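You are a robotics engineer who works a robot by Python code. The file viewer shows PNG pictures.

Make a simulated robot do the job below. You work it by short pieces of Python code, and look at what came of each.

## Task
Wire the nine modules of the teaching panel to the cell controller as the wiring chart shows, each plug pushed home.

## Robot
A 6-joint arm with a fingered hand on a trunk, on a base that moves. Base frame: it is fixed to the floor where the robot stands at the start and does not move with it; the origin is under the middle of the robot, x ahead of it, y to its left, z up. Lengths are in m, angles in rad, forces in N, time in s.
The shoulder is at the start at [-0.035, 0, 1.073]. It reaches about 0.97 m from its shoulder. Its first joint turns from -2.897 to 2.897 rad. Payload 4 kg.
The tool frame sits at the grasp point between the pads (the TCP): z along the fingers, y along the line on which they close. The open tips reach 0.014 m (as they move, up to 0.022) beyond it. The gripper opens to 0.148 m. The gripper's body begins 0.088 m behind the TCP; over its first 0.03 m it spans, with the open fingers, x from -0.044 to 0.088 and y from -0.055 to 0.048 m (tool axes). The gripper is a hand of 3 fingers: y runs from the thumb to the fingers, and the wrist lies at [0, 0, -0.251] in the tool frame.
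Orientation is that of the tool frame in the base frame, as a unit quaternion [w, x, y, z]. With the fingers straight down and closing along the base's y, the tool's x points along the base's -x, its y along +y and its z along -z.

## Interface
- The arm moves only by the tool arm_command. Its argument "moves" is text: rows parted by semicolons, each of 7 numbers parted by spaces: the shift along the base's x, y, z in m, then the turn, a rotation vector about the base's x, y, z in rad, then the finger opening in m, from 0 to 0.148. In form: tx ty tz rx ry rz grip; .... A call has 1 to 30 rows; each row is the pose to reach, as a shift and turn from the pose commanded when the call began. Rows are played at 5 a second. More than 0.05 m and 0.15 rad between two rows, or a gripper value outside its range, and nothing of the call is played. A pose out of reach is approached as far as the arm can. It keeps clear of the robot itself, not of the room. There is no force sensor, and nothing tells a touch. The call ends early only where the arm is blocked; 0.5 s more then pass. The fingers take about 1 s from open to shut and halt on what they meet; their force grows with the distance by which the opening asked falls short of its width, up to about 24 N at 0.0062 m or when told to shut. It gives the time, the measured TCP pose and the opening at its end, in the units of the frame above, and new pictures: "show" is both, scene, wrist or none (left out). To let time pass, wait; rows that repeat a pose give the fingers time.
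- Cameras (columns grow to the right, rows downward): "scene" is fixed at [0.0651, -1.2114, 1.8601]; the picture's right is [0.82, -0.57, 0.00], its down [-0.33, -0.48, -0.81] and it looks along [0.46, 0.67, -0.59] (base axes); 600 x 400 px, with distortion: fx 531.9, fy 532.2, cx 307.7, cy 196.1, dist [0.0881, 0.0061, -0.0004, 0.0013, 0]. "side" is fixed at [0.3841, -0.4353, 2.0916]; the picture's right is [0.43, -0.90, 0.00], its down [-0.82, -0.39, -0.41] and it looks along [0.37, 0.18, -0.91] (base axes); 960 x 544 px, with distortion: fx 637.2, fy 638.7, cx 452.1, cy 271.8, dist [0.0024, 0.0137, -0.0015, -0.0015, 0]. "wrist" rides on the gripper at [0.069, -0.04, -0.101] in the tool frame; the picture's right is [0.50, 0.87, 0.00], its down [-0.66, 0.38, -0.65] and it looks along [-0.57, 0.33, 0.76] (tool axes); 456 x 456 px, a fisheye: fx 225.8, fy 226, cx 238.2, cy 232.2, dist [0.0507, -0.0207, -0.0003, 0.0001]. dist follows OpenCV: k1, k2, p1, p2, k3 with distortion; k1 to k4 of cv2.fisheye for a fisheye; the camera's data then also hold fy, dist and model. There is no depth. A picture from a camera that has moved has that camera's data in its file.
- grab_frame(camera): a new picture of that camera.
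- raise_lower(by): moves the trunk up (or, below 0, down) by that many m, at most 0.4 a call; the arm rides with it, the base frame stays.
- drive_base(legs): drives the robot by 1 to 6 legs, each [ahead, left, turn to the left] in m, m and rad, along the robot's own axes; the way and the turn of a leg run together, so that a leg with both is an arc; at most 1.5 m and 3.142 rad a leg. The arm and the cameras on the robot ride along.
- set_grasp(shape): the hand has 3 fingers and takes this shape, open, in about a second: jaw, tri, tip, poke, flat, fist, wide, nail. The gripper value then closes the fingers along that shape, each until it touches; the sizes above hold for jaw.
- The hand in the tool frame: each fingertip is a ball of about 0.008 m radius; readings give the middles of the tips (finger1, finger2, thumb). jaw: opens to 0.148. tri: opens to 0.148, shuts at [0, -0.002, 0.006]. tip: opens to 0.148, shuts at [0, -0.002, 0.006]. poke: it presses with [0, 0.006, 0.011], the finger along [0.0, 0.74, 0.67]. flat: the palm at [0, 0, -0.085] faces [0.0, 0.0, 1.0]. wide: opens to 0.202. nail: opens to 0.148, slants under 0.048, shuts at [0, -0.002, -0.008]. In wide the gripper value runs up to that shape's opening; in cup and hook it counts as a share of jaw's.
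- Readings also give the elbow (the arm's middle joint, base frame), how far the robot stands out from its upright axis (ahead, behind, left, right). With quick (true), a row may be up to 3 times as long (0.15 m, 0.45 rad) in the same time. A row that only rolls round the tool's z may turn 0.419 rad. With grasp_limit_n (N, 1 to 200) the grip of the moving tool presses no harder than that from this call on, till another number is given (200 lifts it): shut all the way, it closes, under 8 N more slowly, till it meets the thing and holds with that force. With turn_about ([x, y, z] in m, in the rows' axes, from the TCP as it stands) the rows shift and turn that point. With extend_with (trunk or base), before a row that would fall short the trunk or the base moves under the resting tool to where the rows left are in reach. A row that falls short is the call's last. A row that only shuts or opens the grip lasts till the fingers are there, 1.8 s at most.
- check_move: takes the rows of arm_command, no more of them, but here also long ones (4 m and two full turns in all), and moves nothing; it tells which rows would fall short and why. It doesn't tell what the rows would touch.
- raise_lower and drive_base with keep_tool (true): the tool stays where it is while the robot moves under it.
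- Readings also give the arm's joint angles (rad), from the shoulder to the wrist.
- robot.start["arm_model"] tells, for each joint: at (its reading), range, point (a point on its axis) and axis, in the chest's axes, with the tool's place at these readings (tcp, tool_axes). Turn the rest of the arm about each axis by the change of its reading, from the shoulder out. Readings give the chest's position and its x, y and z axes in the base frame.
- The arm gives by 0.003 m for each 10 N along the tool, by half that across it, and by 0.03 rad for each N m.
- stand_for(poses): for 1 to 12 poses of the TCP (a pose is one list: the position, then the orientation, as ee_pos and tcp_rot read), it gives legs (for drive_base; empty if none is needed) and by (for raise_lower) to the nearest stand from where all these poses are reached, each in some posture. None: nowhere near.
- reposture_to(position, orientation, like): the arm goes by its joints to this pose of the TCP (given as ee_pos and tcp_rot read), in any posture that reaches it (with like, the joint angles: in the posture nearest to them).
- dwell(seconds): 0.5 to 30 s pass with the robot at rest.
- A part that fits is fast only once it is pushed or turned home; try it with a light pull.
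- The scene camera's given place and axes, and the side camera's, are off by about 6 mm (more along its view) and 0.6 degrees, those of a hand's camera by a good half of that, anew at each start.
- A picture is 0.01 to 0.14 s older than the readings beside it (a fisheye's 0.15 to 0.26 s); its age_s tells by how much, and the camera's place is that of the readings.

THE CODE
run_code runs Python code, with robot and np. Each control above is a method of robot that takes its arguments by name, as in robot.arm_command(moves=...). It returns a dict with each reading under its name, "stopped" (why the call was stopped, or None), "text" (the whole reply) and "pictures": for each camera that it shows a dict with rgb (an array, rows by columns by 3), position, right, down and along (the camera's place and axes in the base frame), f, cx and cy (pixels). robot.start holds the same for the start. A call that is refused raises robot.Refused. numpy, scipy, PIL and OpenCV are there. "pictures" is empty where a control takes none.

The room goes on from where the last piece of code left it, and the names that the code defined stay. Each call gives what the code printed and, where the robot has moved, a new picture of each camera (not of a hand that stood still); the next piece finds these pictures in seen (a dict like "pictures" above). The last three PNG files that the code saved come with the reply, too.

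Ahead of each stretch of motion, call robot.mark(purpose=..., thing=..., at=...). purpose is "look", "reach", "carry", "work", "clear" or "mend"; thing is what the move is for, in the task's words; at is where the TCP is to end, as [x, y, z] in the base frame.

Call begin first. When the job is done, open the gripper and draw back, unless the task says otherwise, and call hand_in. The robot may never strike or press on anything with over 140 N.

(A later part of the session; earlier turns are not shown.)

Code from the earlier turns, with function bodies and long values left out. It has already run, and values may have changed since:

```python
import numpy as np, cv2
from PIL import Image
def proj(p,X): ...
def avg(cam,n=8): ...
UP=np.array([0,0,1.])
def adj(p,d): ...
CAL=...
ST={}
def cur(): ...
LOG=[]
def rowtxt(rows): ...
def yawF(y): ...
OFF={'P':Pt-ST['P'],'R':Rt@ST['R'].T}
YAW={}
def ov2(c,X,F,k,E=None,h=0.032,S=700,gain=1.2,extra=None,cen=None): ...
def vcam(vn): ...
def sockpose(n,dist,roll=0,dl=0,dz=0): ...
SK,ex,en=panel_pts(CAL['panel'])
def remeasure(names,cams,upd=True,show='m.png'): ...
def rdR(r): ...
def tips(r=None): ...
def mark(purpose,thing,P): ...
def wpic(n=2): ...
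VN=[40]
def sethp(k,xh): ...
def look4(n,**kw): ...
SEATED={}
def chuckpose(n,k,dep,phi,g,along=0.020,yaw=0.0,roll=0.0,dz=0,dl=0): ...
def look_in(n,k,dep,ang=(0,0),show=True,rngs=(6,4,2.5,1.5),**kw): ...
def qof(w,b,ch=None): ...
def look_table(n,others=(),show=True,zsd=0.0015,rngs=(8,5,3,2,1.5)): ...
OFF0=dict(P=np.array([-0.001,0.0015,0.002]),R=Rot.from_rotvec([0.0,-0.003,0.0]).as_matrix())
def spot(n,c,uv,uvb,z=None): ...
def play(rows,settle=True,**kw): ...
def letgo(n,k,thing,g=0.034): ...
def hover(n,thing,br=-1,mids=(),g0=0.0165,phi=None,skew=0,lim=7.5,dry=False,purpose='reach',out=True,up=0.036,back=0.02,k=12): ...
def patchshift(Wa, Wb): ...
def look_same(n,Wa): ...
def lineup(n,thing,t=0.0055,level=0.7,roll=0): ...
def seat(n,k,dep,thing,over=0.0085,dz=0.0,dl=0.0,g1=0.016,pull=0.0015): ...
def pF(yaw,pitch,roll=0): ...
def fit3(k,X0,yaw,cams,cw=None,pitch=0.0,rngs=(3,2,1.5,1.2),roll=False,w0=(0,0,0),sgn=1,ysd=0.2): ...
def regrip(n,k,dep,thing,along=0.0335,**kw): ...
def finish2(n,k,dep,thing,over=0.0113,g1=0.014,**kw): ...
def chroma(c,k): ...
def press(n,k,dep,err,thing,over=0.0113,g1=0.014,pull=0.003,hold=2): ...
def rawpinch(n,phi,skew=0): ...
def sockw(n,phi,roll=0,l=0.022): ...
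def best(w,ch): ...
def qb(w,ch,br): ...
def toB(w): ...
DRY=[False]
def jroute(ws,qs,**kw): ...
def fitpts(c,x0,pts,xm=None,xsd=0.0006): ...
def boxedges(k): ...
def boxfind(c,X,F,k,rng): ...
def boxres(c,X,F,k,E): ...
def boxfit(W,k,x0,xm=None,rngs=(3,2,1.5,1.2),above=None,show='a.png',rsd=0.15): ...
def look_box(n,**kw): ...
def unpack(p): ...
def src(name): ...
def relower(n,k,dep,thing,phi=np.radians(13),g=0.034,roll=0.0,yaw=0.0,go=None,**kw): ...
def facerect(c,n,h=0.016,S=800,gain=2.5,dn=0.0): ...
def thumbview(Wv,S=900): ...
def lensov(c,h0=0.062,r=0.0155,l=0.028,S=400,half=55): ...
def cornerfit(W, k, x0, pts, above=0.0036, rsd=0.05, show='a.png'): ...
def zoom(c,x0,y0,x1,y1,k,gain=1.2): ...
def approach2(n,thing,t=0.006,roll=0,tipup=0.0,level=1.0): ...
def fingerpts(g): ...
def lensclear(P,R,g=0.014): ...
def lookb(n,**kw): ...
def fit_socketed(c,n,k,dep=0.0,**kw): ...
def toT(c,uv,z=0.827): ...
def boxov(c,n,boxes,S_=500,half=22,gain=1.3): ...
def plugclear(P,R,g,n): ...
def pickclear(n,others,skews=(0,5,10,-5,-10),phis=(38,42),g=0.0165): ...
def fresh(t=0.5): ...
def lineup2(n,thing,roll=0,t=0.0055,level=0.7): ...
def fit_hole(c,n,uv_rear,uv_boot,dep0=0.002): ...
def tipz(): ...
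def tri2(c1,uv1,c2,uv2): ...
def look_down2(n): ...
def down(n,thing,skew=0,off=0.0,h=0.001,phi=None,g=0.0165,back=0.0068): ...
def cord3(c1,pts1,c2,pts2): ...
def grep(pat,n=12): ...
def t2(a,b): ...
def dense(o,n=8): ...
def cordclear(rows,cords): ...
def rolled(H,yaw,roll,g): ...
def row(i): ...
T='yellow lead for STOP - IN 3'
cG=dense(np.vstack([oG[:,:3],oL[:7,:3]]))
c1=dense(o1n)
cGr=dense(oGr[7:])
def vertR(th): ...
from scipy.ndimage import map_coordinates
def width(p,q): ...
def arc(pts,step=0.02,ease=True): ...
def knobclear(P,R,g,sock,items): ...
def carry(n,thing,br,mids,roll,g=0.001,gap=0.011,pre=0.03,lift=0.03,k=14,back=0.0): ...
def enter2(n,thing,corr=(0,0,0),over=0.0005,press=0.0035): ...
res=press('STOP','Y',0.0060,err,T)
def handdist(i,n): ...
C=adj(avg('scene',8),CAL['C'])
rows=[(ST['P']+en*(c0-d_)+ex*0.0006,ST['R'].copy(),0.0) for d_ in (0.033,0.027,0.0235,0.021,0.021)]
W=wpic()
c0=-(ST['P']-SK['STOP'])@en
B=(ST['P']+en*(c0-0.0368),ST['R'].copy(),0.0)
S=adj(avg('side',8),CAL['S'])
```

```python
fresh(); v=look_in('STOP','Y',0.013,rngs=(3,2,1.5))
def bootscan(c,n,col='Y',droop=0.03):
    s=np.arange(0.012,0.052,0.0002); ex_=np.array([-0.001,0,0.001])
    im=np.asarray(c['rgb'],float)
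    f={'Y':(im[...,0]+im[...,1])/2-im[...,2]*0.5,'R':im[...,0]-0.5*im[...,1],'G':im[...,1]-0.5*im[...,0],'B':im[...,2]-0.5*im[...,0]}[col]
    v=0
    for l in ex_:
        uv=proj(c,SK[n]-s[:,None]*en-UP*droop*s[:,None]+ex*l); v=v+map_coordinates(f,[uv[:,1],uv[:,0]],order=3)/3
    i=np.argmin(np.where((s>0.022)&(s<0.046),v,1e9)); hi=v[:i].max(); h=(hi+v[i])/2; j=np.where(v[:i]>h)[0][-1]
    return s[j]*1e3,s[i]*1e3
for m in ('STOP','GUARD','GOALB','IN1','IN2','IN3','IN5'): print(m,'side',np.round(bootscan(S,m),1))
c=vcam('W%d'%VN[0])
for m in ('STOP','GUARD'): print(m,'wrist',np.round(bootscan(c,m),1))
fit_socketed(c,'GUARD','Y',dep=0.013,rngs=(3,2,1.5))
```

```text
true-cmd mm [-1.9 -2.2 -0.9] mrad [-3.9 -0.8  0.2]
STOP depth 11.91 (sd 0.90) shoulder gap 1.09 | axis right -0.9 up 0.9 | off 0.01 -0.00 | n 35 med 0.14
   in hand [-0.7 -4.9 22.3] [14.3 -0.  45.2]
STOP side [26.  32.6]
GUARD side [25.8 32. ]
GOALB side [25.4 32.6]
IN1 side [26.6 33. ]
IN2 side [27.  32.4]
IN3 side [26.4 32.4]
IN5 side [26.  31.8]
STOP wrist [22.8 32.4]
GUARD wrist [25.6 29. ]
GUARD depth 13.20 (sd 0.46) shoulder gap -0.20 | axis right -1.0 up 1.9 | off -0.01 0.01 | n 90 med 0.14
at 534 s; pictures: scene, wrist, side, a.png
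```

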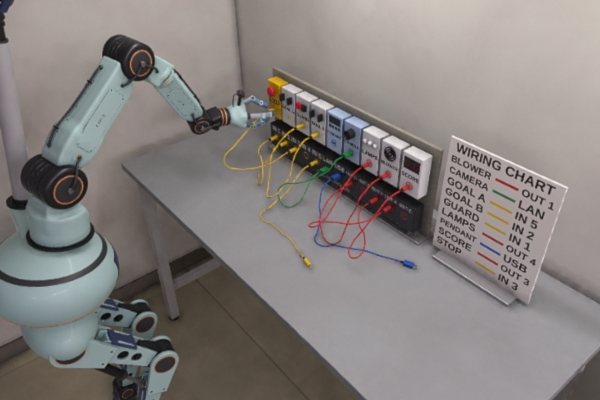

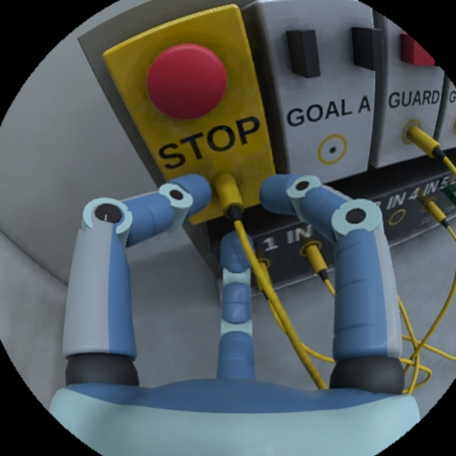

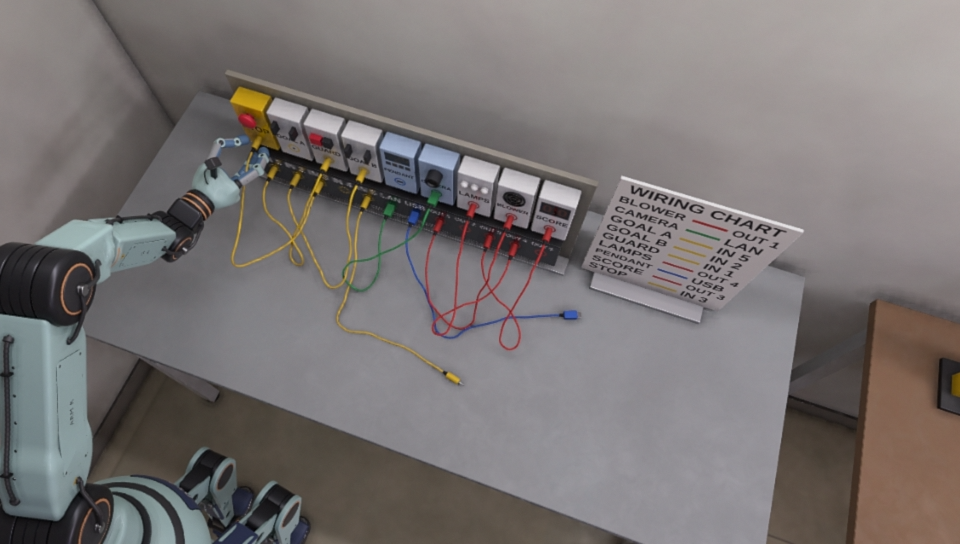

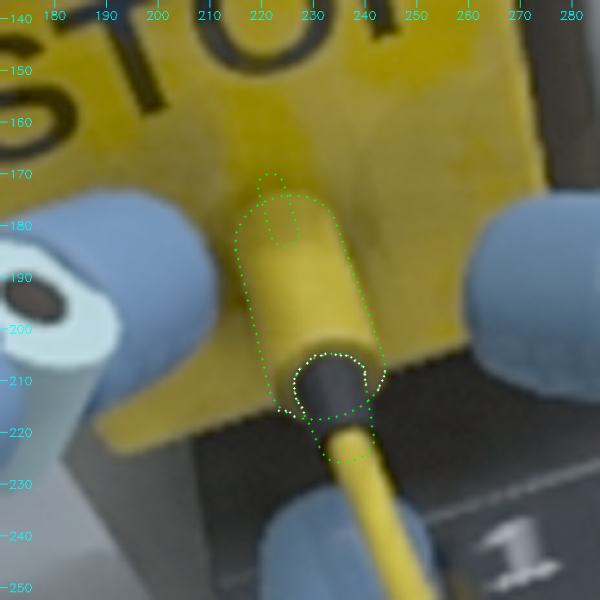

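```python
SEATED['STOP']='Y'; T='yellow lead for GOAL A - IN 5'
C=adj(avg('scene',8),CAL['C']); remeasure(['Y4a'],[S])
KG=[('cyl',-0.078,0.070,0.019,0.022),('box',-0.02,0.070,(0.005,0.016),0.018),('box',0.02,0.070,(0.005,0.016),0.018),('box',0.078,0.070,(0.022,0.012),0.012)]
sethp('Y',np.array([0,0.002,0.0115,np.radians(37),0,0]))
for ro in (0,-25,-35,-45,-55):
    s_=''
    for dep,g_ in ((0.008,0.009),(0.008,0.018)):
        P,R=sockpose('GOALA',-dep,np.radians(ro)); s_+=' %s'%knobclear(P,R,g_,'GOALA',KG)
    B=chuckpose('GOALA','Y',0.007,np.radians(13),0.03,along=0.0335,roll=np.radians(ro)); q=qof((P,R,0),-1); q2=qof(B,-1)
    print(ro,s_,'chuck',knobclear(B[0]+en*0.01,B[1],0.03,'GOALA',KG),np.round(q[4:],2),np.round(q2[4:],2))
oS=cord3(S,[(251,151),(246,165),(243,190),(240,220),(235,245),(232,260),(237,266),(250,263),(275,252),(292,241)],C,[(262,110),(255,119),(245,131),(235,145),(226,157),(223,165),(229,173),(240,174),(255,169),(265,163)]); print(oS); cS=dense(oS)
DRY[0]=True; o_=dict(OFF)
rows=hover('Y4a',T,br=-1,mids=[(0.76,0.16,1.04),(0.68,-0.05,0.99)],dry=True,up=0.025,back=0.04); print(cordclear(rows,[cS,cG,c1,cGr]).T)
DRY[0]=False; OFF.update(o_)
Image.fromarray(zoom(S,320,240,560,410,4)).save('b.png')
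```

```text
Y4a [ 0.6781 -0.2982  0.8271] yaw -96.2 moved mm [-0.3 -0.2] deg -1.4 n [69] med 0.18
0  [50 10 10 49  4] [49  7  7 48  1] chuck [54 16 18 55 10] [-0.01 -0.05  3.14] [-0.01 -0.8   3.14]
-25  [24  4 28 59  4] [20 -1 26 56  1] chuck [36 15 30 60 10] [ 1.28 -0.39  1.56] [ 0.18 -0.84  2.58]
-35  [16  7 34 60  4] [12  4 33 56  1] chuck [32 18 35 56 10] [ 1.27 -0.54  1.46] [ 0.24 -0.88  2.37]
-45  [13 14 35 61  4] [ 8 12 33 57  1] chuck [30 21 38 52 10] [ 1.23 -0.68  1.38] [ 0.29 -0.92  2.17]
-55  [13 22 35 61  4] [ 9 20 32 57  1] chuck [31 26 34 50 10] [ 1.19 -0.82  1.3 ] [ 0.33 -0.97  1.99]
[[0.878 0.248 1.019 3.4  ]
 [0.849 0.244 1.011 0.1  ]
 [0.805 0.231 0.989 0.   ]
 [0.754 0.214 0.961 0.1  ]
 [0.713 0.212 0.925 0.2  ]
 [0.69  0.217 0.893 0.1  ]
 [0.679 0.19  0.911 0.   ]
 [0.679 0.137 0.975 0.1  ]
 [0.755 0.164 0.857 0.1  ]
 [0.784 0.131 0.886 0.1  ]]
rows 20 clear [0.019 0.03  0.354 0.31 ] margin 0.35 min|q6| 0.89 end q [ 0.33  0.78  0.    1.55  1.91 -0.89  2.3 ]
[[-0.33  0.59  0.    1.84  0.49 -0.93  2.04]
 [-0.35  0.47  0.    1.99  0.51 -0.97  2.04]
 [-0.37  0.27  0.    2.18  0.99 -0.95  2.11]
 [-0.07  0.29  0.    2.16  1.47 -0.93  2.17]
 [ 0.34  0.71  0.    1.56  1.95 -0.91  2.23]
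 [ 0.33  0.78  0.    1.55  1.91 -0.89  2.3 ]]
[(0.872, 0.257, 1.013), (0.846, 0.249, 1.027), (0.819, 0.225, 1.033), (0.796, 0.2, 1.036), (0.774, 0.175, 1.038), (0.755, 0.145, 1.036), (0.741, 0.11, 1.028), (0.727, 0.074, 1.02), (0.714, 0.039, 1.011), (0.701, 0.004, 1.003), (0.688, -0.03, 0.995), (0.681, -0.062, 0.984), (0.68, -0.094, 0.97), (0.68, -0.127, 0.955), (0.68, -0.159, 0.941), (0.68, -0.191, 0.926), (0.681, -0.223, 0.912), (0.681, -0.255, 0.893), (0.681, -0.266, 0.87), (0.681, -0.267, 0.857)]
elev [9, 10, 12, 15, 17, 19, 21, 23, 25, 27, 28, 30, 31, 32, 33, 34, 36, 37, 38, 38]
[[ 96 121 140 149 144 141 138 141 150 163 179 194 208 225 243 264 287 311 320 321]
 [  3   3   4  22  37  50  35  21  35  48  69  75  77  70  72  87 111 140 146 145]
 [179 194 199 205 213 219 221 226 235 247 261 266 268 273 280 290 303 315 315 312]
 [109 116 108  98  96  94  90 100 114 117 127 139 153 161 158 149 150 159 156 149]
 [242 253 253 251 253 251 245 242 243 247 252 251 245 239 236 236 241 247 242 238]
 [163 170 170 165 157 147 137 126 119 118 124 117 108 109 122 130 127 117 104  97]
 [309 316 312 306 303 297 285 276 269 265 265 261 251 243 239 238 241 244 243 241]
 [248 248 236 225 210 192 171 150 135 129 132 130 120 115 118 124 124 119 105  96]]
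at 534 s; pictures: m.png, b.png
```

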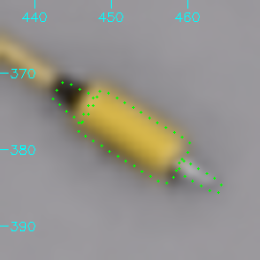

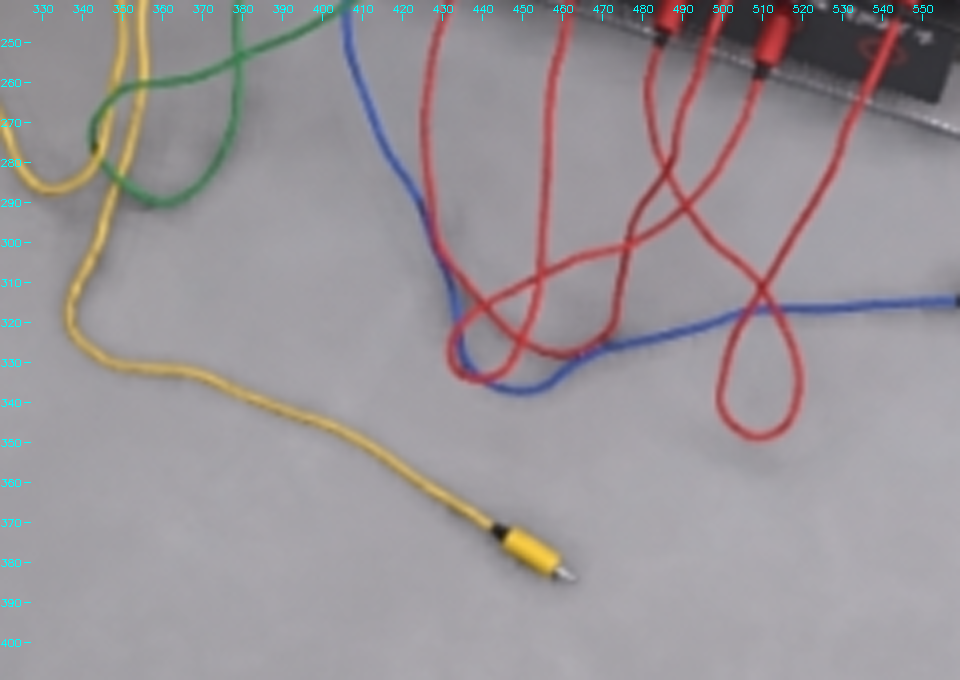

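```python
hover('Y4a',T,br=-1,mids=[(0.76,0.16,1.06),(0.68,-0.05,0.99)],up=0.045,back=0.045); fresh(); X0_,y0_=CAL['Y4a'].copy(),YAW['Y4a']; look_table('Y4a')
```

```text
rows 21 clear [0.019 0.027 0.354 0.31 ] margin 0.35 min|q6| 0.89 end q [ 0.33  0.78  0.    1.55  1.91 -0.89  2.3 ]
t 538.3 err [-1.3 -0.  -1.5] [2. 4. 2.] gap 0.0162 tips [[14.3, 8.0, 5.9], [-14.6, 7.7, 6.2], [0.3, -16.1, 6.3]] q [0.33, 0.78, 0.0, 1.55, 1.92, -0.89, 2.29]
W225 sd [3. 3. 3. 6. 6. 6.] {} med 0.00
true-cmd mm [-0.6  0.2 -1.3] mrad [3.9 3.8 4.1]
W225 Y4a shift [ 0.9  1.6 -1.5] yaw -98.2 (was -96.2) sd [0.4 0.7 0.8 6.4] med 0.18 108
at 539 s; pictures: scene, wrist, side, a.png
```

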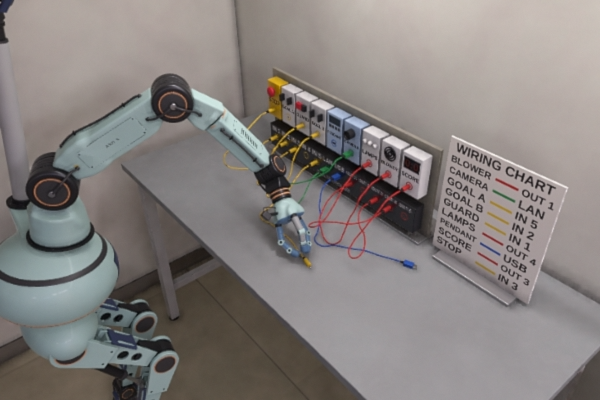

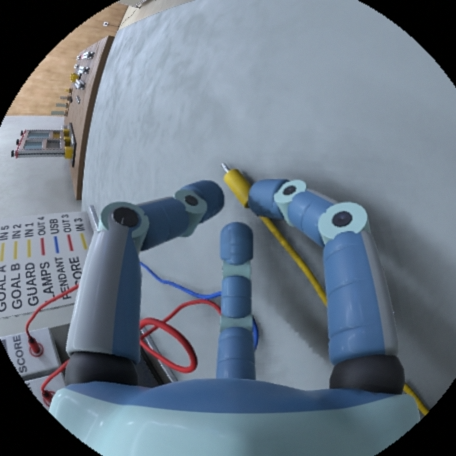

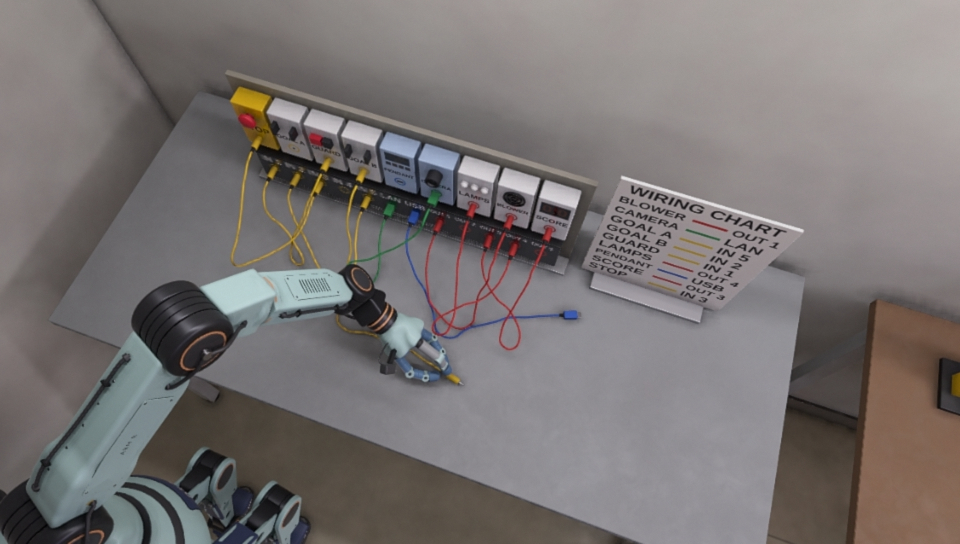

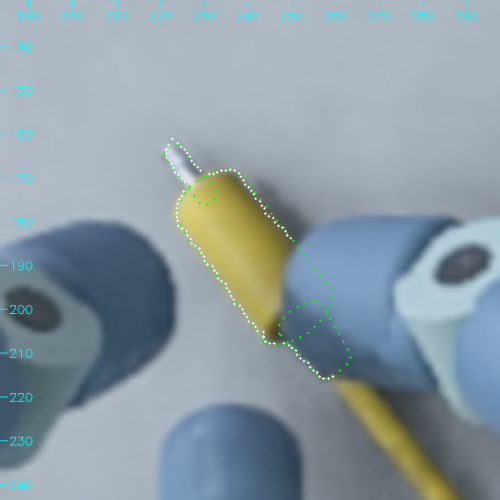

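```python
n='Y4a'; CAL[n]=X0_+[0.0,0.0023,0]; YAW[n]=np.radians(-96.8)
x,d,ne=down(n,T,skew=0,off=0.0,h=0.0003,back=0.0098); print(row(len(LOG)-1))
```

```text
t 540.3 err [ 0.9 -0.4  2.5] [-4. -3.  1.] gap 0.0169 tips [[13.8, 3.0, 4.8], [-13.0, 4.0, 4.0], [0.3, -16.1, 6.3]] q [0.36, 0.84, 0.0, 1.5, 1.89, -0.88, 2.31]
[ 0.1 -0.7 15.2] [38.4 -1.3 -0.3] n 78 tips mid rel. plug: along -11.1 left -0.6 above 3.4
tip z [0.8283, 0.8282, 0.8426] cmd z 0.8312
283 t 540.3 tri ask 16.5 gap 16.9 z0.834 ez  2.5 el 38 sep 26.8 y  3.0  4.0 th -16.1 tz 4.8 4.0 6.3 wz 7.4 7.2
at 540 s; pictures: scene, wrist, side, d.png
```

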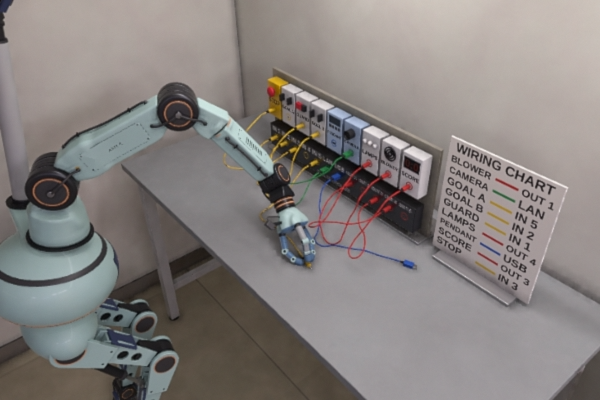

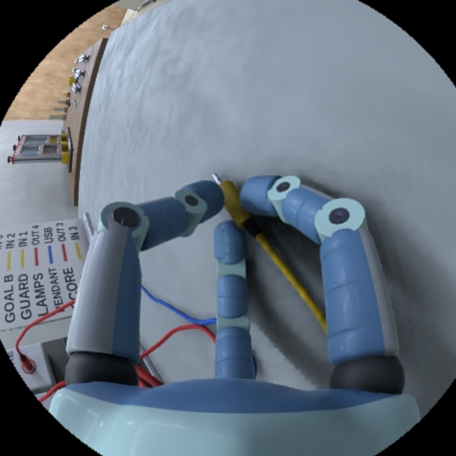

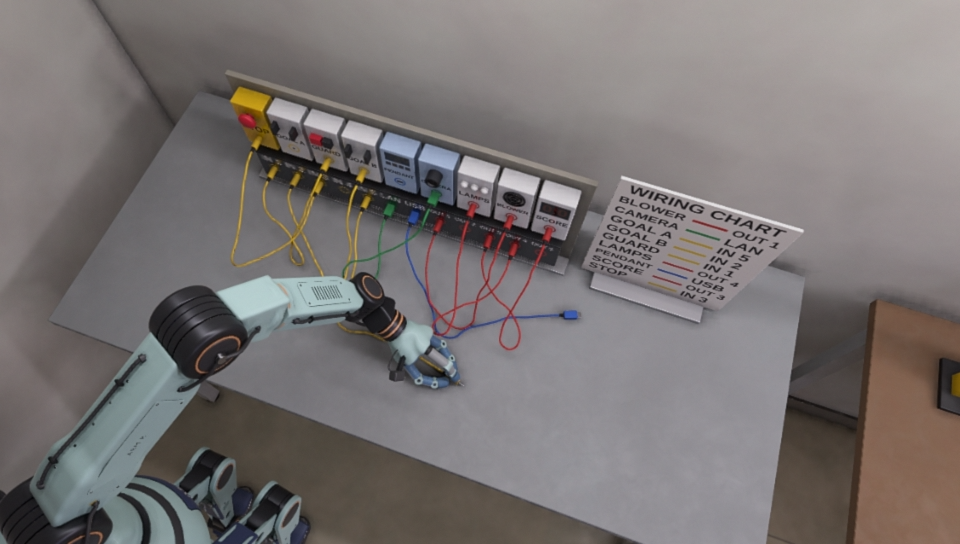

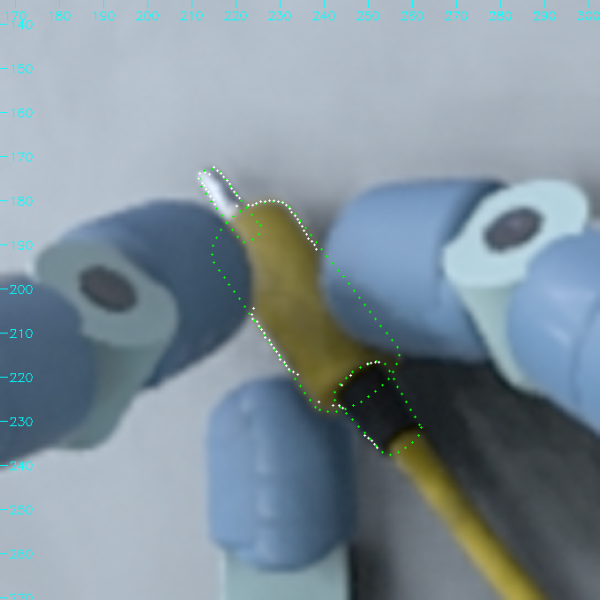

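```python
a=np.array([np.cos(YAW[n]),np.sin(YAW[n]),0]); mark('reach',T,ST['P'])
play([(ST['P']-UP*0.002+a*0.0008,ST['R'].copy(),0.005)],grasp_limit_n=7.5); robot.grab_frame(camera='wrist'); x,d,ne=look_down2(n); print(row(len(LOG)-1))
x2=np.array(x); x2[:3]=[0,0.0015,0.0125]; x2[3]=np.radians(37); x2[4]*=0.5; x2[5]=0; sethp('Y',x2); o_=dict(OFF)
RG=np.radians(-47)
rows=carry('GOALA',T,-1,[(0.655,-0.14,0.93),(0.68,0.05,1.0),(0.78,0.16,1.025)],RG); print(cordclear(rows,[cS,cG,c1,cGr]).T)
print([round(float(np.linalg.norm(r_[0]-[0.735,0.01,0.84]))*1e3) for r_ in rows])
print(robot.check_move(moves=rowtxt(rows))['text'][:40]); OFF.update(o_)
```

```text
t 541.0 err [ 1.4 -0.2  2.1] [-4. -2.  3.] gap 0.0131 tips [[12.3, 0.7, 3.7], [-11.4, 1.1, 4.1], [-0.3, -11.7, 5.0]] q [0.36, 0.85, 0.0, 1.49, 1.89, -0.88, 2.31]
[ 1.3 -2.4 13.7] [37.4  0.3 -0.3] n 62 tips mid rel. plug: along -9.7 left 0.9 above 3.3
tip z [0.8284, 0.828, 0.8375] cmd z 0.8292
284 t 541.0 tri ask  5.0 gap 13.1 z0.831 ez  2.1 el 38 sep 23.7 y  0.7  1.1 th -11.7 tz 3.7 4.1 5.0 wz 7.5 7.0
rows 20 clear [0.022 0.029 0.347 0.313] margin 0.33 min|q6| 0.73 end q [-0.31  0.52  0.    1.71  1.19 -0.73  1.42]
elev [38, 38, 37, 37, 37, 37, 37, 37, 36, 36, 35, 35, 33, 32, 30, 28, 27, 25, 24, 24]
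[[ 0.36  0.83  0.    1.5   1.9  -0.88  2.29]
 [ 0.37  0.77  0.    1.51  1.94 -0.89  2.24]
 [ 0.13  0.44  0.    1.99  1.72 -0.86  2.03]
 [-0.23  0.17  0.    2.25  1.45 -0.81  1.78]
 [-0.35  0.29  0.    2.03  1.25 -0.78  1.59]
 [-0.33  0.46  0.    1.83  1.14 -0.76  1.49]
 [-0.31  0.52  0.    1.71  1.19 -0.73  1.42]]
[[343 342 342 339 325 304 283 264 246 227 208 190 175 163 154 144 139 141 151 145 121 108 104]
 [162 163 163 162 147 121  99  84  78  79  80  76  69  57  40  15   8  33  41  21   9  13   7]
 [323 324 325 327 324 313 303 293 285 275 266 258 253 247 241 228 213 202 193 178 161 152 149]
 [152 154 157 163 163 157 156 163 165 164 153 140 133 132 131 119 103  86  78  67  62  63  62]
 [245 247 248 252 252 246 242 240 240 239 240 241 243 246 248 243 235 232 232 223 211 204 201]
 [ 93  95  98 105 115 124 130 126 120 110 108 115 122 127 139 142 137 137 139 138 135 132 132]
 [249 250 250 251 249 247 245 245 246 246 247 250 255 263 272 276 279 285 294 294 292 293 294]
 [ 85  87  90 100 116 124 133 136 137 133 130 134 139 141 148 153 159 172 189 199 207 212 215]]
[303, 303, 303, 301, 285, 260, 236, 214, 196, 178, 163, 154, 152, 156, 167, 178, 192, 211, 234, 249, 263, 276, 283]
every row is in reach
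fingertips at the
at 541 s; pictures: scene, wrist, side, d.png
```

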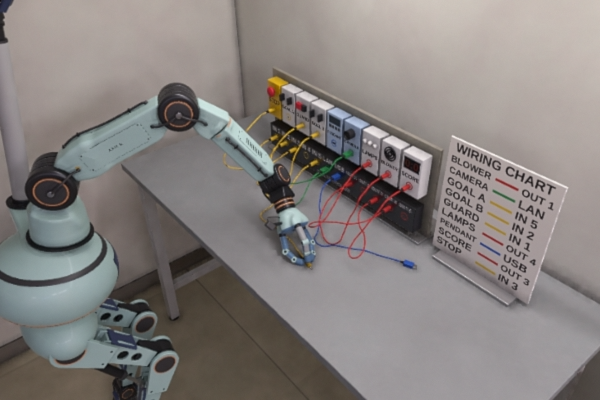

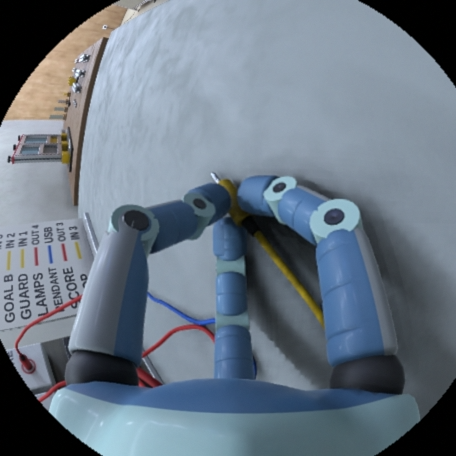

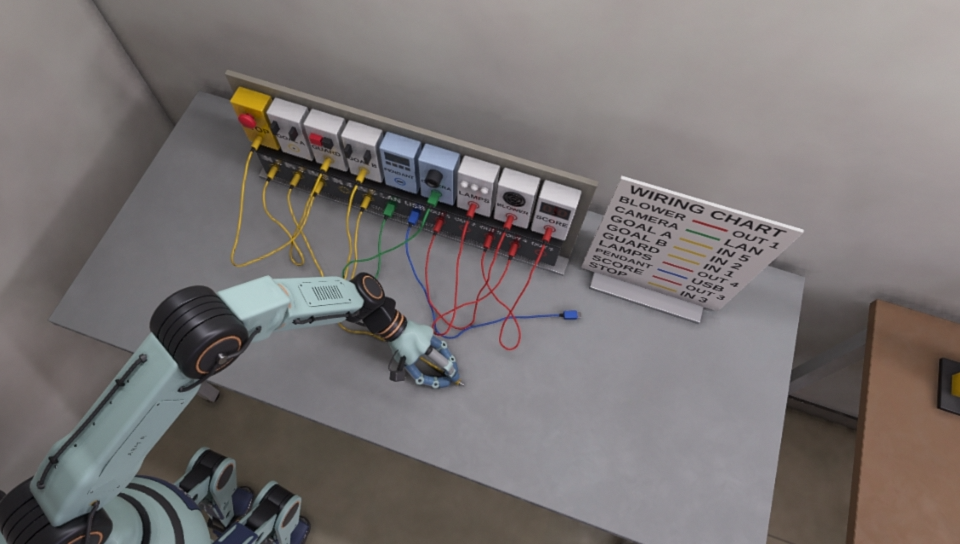

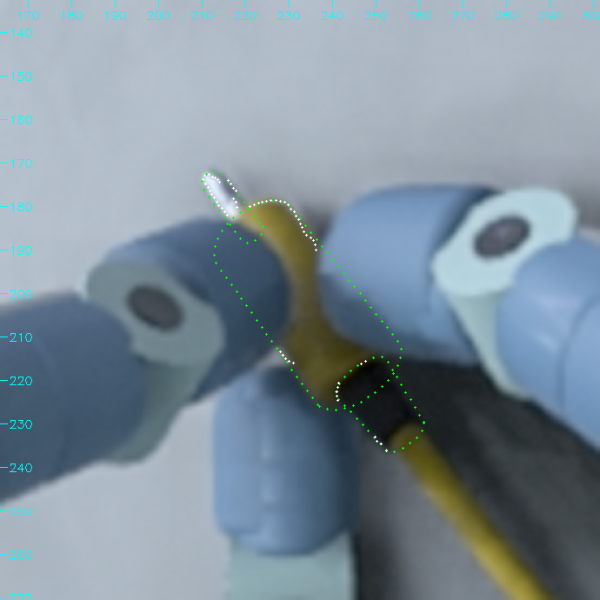

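```python
OFF.update(OFF0); mark('carry',T,rows[-1][0]); play(rows); fresh(); print(ST['r']['finger_gap'],tips(ST['r'])); e=look4('GOALA'); print(e)
```

```text
t 546.1 err [-0.3 -1.  -0.3] [-1.  6. -2.] gap 0.0 tips [[6.2, 3.9, 6.9], [-6.4, 3.9, 7.1], [-0.5, -5.3, 6.7]] q [-0.31, 0.52, 0.0, 1.72, 1.2, -0.72, 1.41]
0.0 [[6.2, 3.9, 6.9], [-6.4, 3.9, 7.1], [-0.5, -5.3, 6.7]]
true-cmd mm [-2.2 -1.6  0.7] mrad [2.5 7.7 3.5]
Traceback (most recent call last):
  File "code103", line 7, in look4
    e=look3(nv(),n,**kw); x=HP['x']; print('tips mid rel. plug: along %.1f left %.1f above %.1f'%tuple(handF(x[3:]).T@(m-x[:3])*1000)); return e
  File "code65", line 4, in look3
    return look_sock(vn,n,xm=HP['xm'],y0=HP['y0'],**kw)
  File "code47", line 10, in look_sock
    kw.setdefault('ysd',0.3); kw.setdefault('use',(0,2)); xx=fh(W,**kw); e=tiperr(n,Pt,Rt); t_,F_=tip_hand(); SK,ex,en=panel_pts(CAL['panel'])
                                                             ~~^^^^^^^^
  File "code39", line 3, in fh
    x,E,_=fit_hand(W,HP['k'],HP['x'],**kw); HP['x']=x; HP['E']=E; return x
          ~~~~~~~~^^^^^^^^^^^^^^^^^^^^^^^^
numpy.linalg.LinAlgError: Singular matrix
at 547 s; pictures: scene, wrist, side
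```

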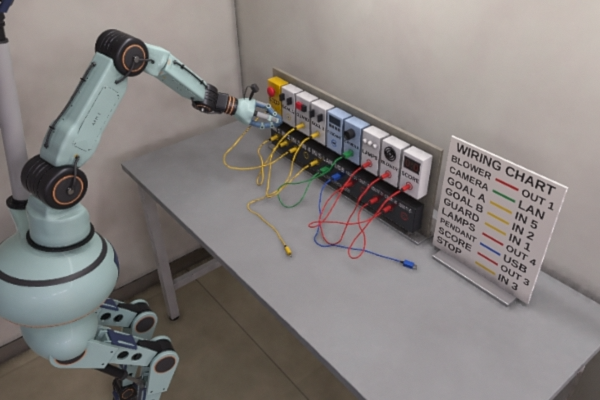

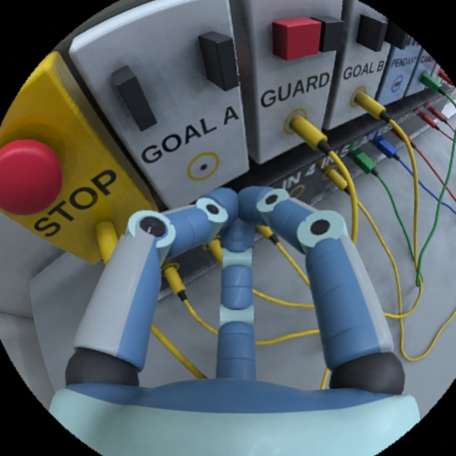

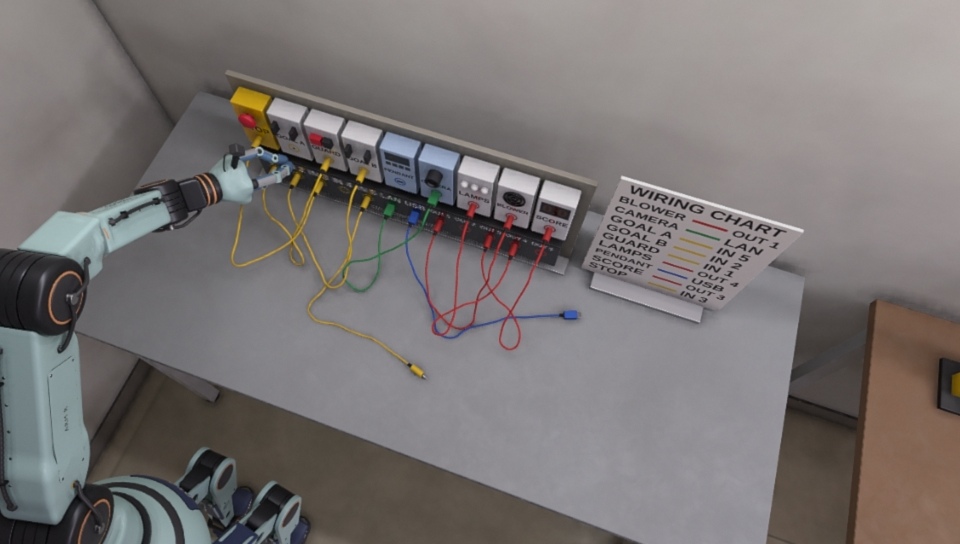

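```python
c=vcam('W%d'%VN[0])
for m in ('STOP','GUARD','GOALB','IN1'):
    try: fit_socketed(c,m,'Y',dep=0.013,rngs=(3,2,1.5))
    except Exception as e_: print(m,e_)
Image.fromarray(np.hstack([ov2(c,SK[m]-en*0.014,yawF(0.0997),'Y',None,S=500,h=0.035,gain=1.3) for m in ('STOP','GUARD')])).save('a.png')
S=adj(avg('side',8),CAL['S']); Image.fromarray(zoom(S,290,240,470,400,5)).save('b.png')
spot('Y4a',S,(416,369.5),(409.5,363.5)); remeasure(['Y4a'],[S])
```

```text
STOP depth 14.51 (sd 2.10) shoulder gap -1.51 | axis right 1.6 up 3.4 | off -0.06 0.02 | n 12 med 0.10
GUARD depth 13.19 (sd 0.39) shoulder gap -0.19 | axis right -0.8 up 2.3 | off 0.01 0.09 | n 101 med 0.12
GOALB depth 13.64 (sd 0.47) shoulder gap -0.64 | axis right -6.3 up 4.2 | off 0.04 0.12 | n 88 med 0.14
IN1 depth 12.98 (sd 0.73) shoulder gap 0.02 | axis right 0.9 up 3.6 | off -0.24 0.03 | n 70 med 0.16
Y4a [ 0.6609 -0.222   0.8271] yaw -100.8 moved mm [-1.3  0.2] deg 6.3 n [58] med 0.20
Y4a [ 0.6608 -0.2219  0.8271] yaw -100.8 moved mm [-0.1  0.1] deg 0.0 n [61] med 0.17
at 550 s; pictures: a.png, b.png, m.png
```

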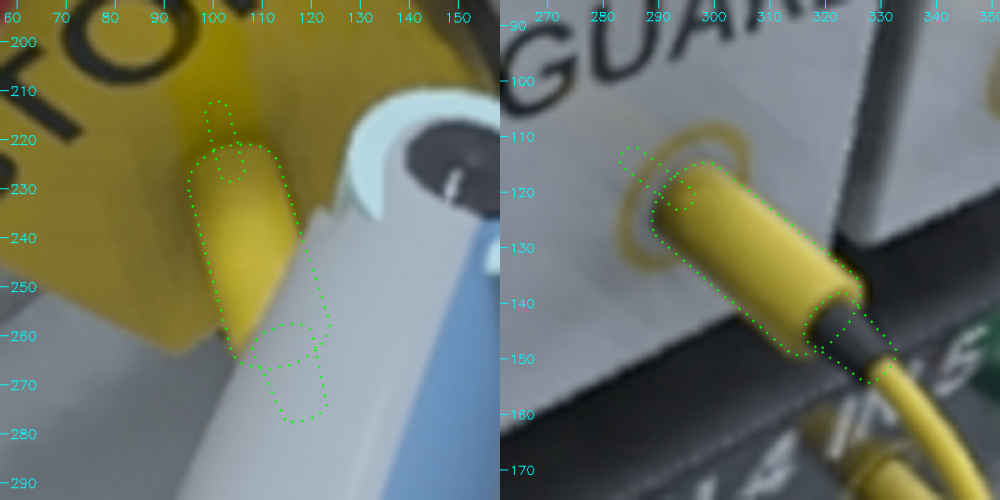

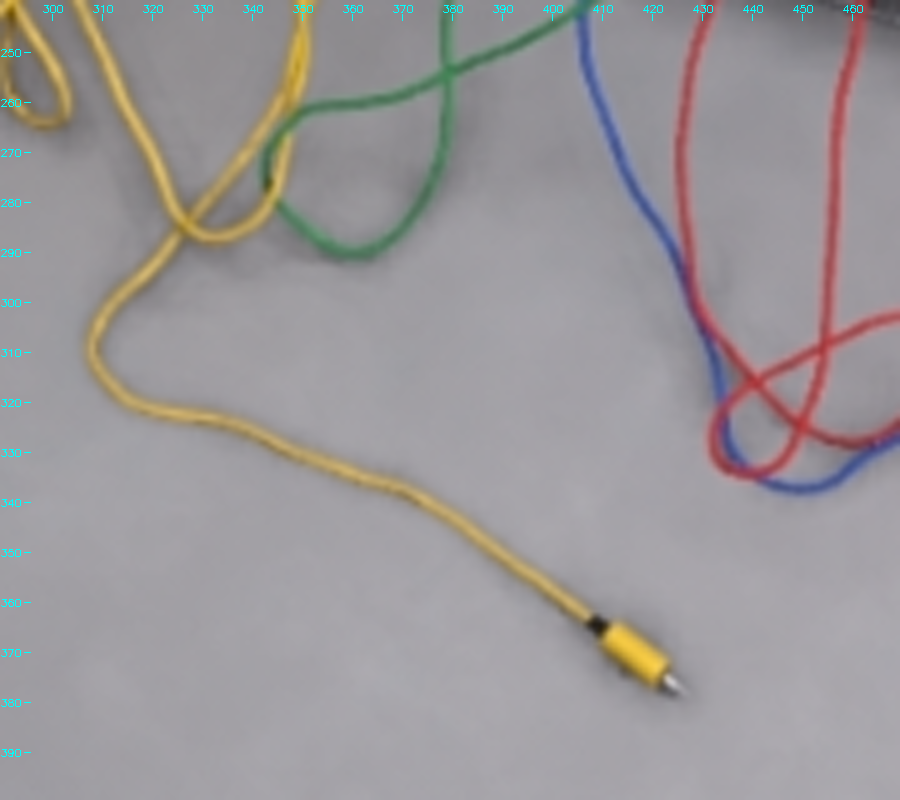

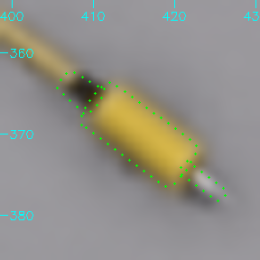

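```python
hover('Y4a',T+' (plug slipped; reach for it again)',br=-1,mids=[(0.76,0.13,1.04),(0.68,-0.02,0.985)],up=0.025,back=0.04,purpose='mend',lim=5); fresh(); X0_,y0_=CAL['Y4a'].copy(),YAW['Y4a']; look_table('Y4a')
```

```text
rows 19 clear [0.019 0.042 0.409 0.313] margin 0.50 min|q6| 0.73 end q [ 0.21  0.74  0.    1.63  2.01 -1.01  2.4 ]
t 554.0 err [ 0.6  0.8 -2.4] [-3.  1. -1.] gap 0.0165 tips [[14.1, 8.6, 5.8], [-14.2, 8.1, 5.9], [-0.3, -15.3, 6.6]] q [0.2, 0.75, 0.0, 1.62, 2.0, -1.01, 2.41]
W227 sd [3. 3. 3. 6. 6. 6.] {} med 0.00
true-cmd mm [ 2.1  0.9 -0.6] mrad [-4.2 -1.5  1.3]
W227 Y4a shift [ 1.2 -3.5 -0.8] yaw -102.4 (was -100.8) sd [0.4 0.9 0.9 8.3] med 0.29 107
at 555 s; pictures: scene, wrist, side, a.png
```

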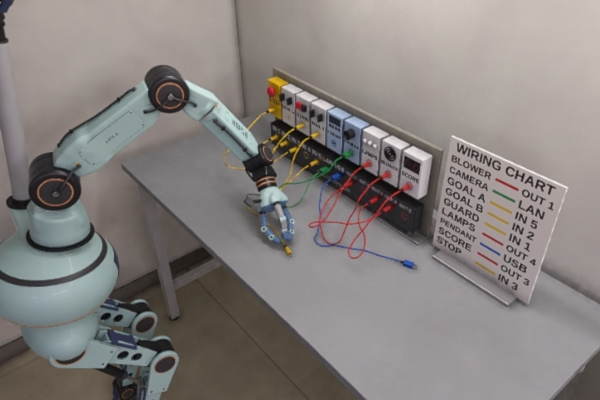

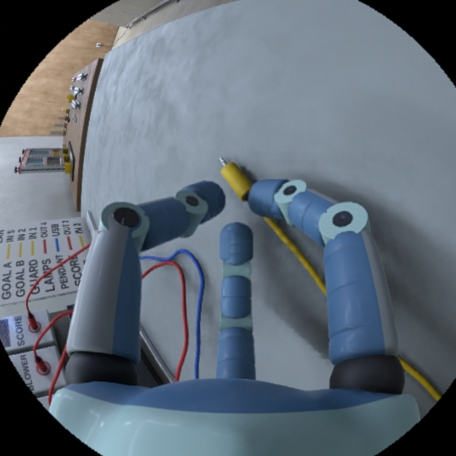

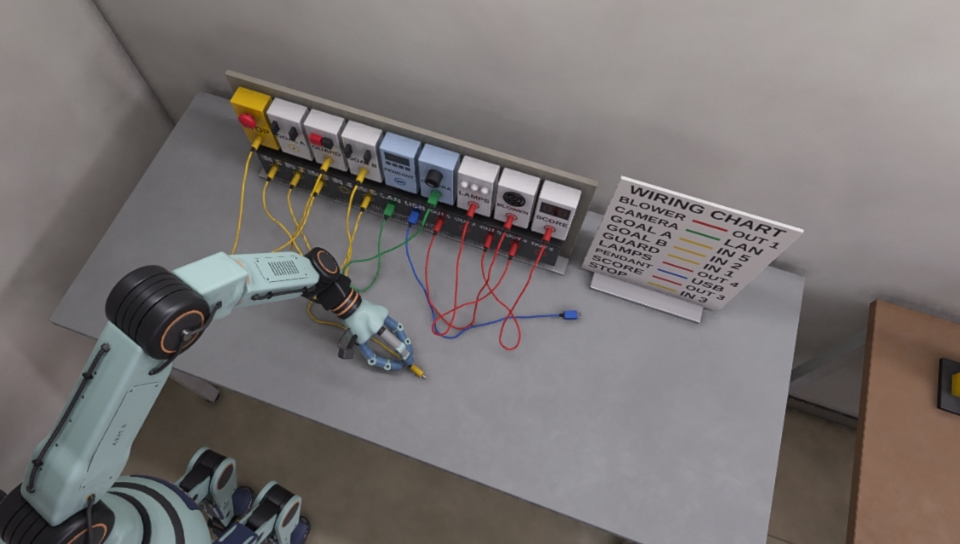

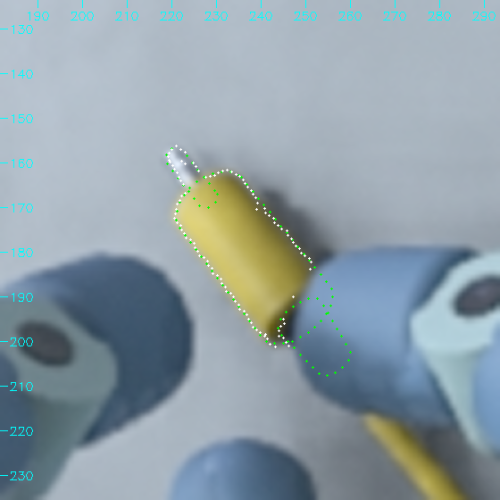

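```python
n='Y4a'; CAL[n]=X0_+[0.0007,-0.0028,0]; YAW[n]=np.radians(-101.5)
x,d,ne=down(n,T,skew=0,off=0.0,h=0.0,back=0.0085); print(row(len(LOG)-1))
```

```text
t 556.0 err [-0.8  1.4  4.2] [-3.  3.  3.] gap 0.0165 tips [[13.8, 3.8, 4.9], [-14.5, 3.1, 4.4], [-0.3, -15.3, 6.6]] q [0.25, 0.8, 0.0, 1.6, 1.97, -0.97, 2.42]
[-0.9  1.3 12.9] [38.2 -1.5  0.2] n 70 tips mid rel. plug: along -7.8 left -0.7 above 3.4
tip z [0.829, 0.8298, 0.843] cmd z 0.8308
287 t 556.0 tri ask 16.5 gap 16.5 z0.835 ez  4.2 el 38 sep 28.3 y  3.8  3.1 th -15.3 tz 4.9 4.4 6.6 wz 8.1 8.9
at 556 s; pictures: scene, wrist, side, d.png
```

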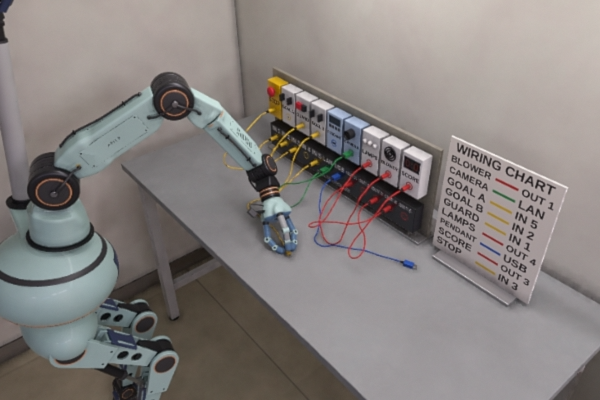

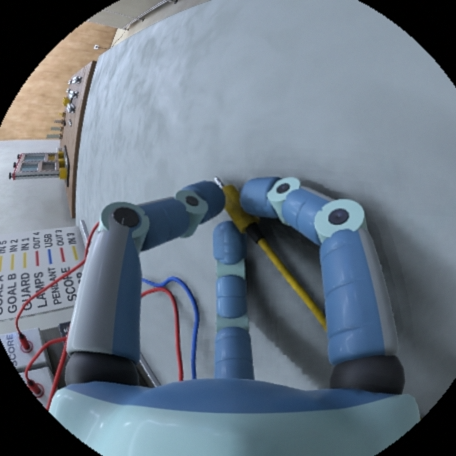

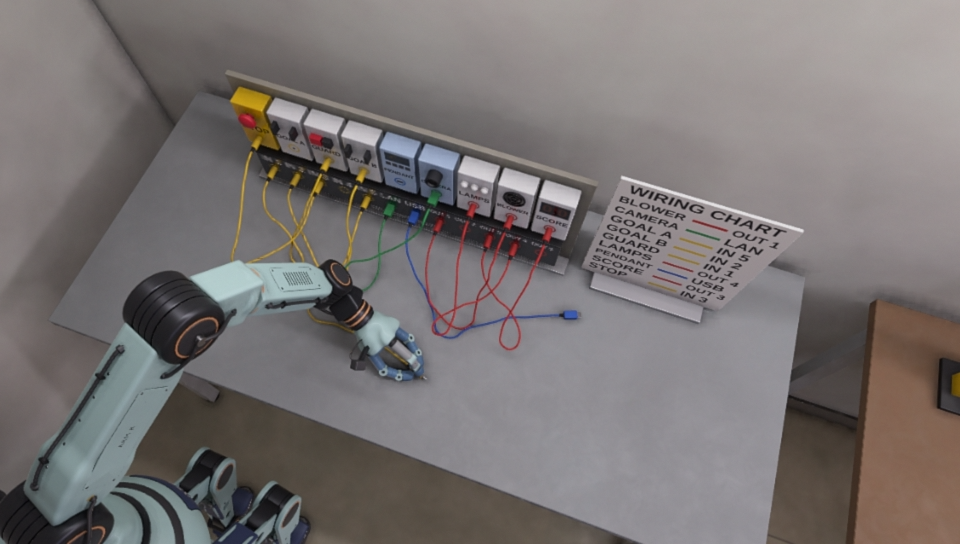

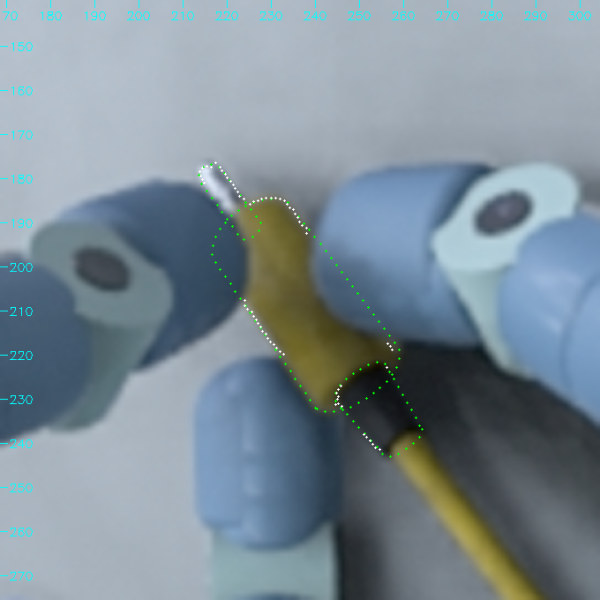

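```python
mark('mend',T+' (pick it up again)',ST['P'])
A=cur(); play([(A[0]-UP*0.0015,A[1],0.0165),(A[0]-UP*0.002,A[1],0.005)],grasp_limit_n=6); print(row(len(LOG)-1)); robot.grab_frame(camera='wrist'); x,d,ne=look_down2(n)
A=cur(); rows=[(A[0]+UP*h,A[1],0.001) for h in (0.003,0.007,0.013,0.024,0.042,0.06)]
mark('carry',T,rows[-1][0]); play(rows); print(row(len(LOG)-1)); robot.grab_frame(camera='wrist')
W=wpic(); Image.fromarray(zoom(W,190,160,290,270,8,gain=1.5)).save('a.png')
```

```text
t 557.4 err [-0.3  0.7  2.9] [-4.  2.  6.] gap 0.0136 tips [[11.7, 0.9, 3.4], [-12.4, 1.1, 3.8], [0.3, -12.6, 5.0]] q [0.25, 0.8, 0.0, 1.6, 1.97, -0.97, 2.42]
288 t 557.4 tri ask  5.0 gap 13.6 z0.832 ez  2.9 el 38 sep 24.1 y  0.9  1.1 th -12.6 tz 3.4 3.8 5.0 wz 8.0 7.5
[-0.7 -0.8 11.4] [37.8  0.6  0.2] n 46 tips mid rel. plug: along -7.3 left -0.3 above 3.3
tip z [0.8289, 0.8285, 0.8386] cmd z 0.8288
t 559.1 err [-1.7  0.8 -1.1] [1. 5. 4.] gap 0.0132 tips [[11.9, 3.4, 4.8], [-12.1, 3.8, 5.0], [0.2, -8.9, 2.6]] q [0.26, 0.69, 0.0, 1.62, 2.02, -1.0, 2.32]
289 t 559.1 tri ask  1.0 gap 13.2 z0.888 ez -1.1 el 38 sep 24.0 y  3.4  3.8 th  -8.9 tz 4.8 5.0 2.6 wz 61.2 60.6
at 559 s; pictures: scene, wrist, side, d.png, a.png
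```

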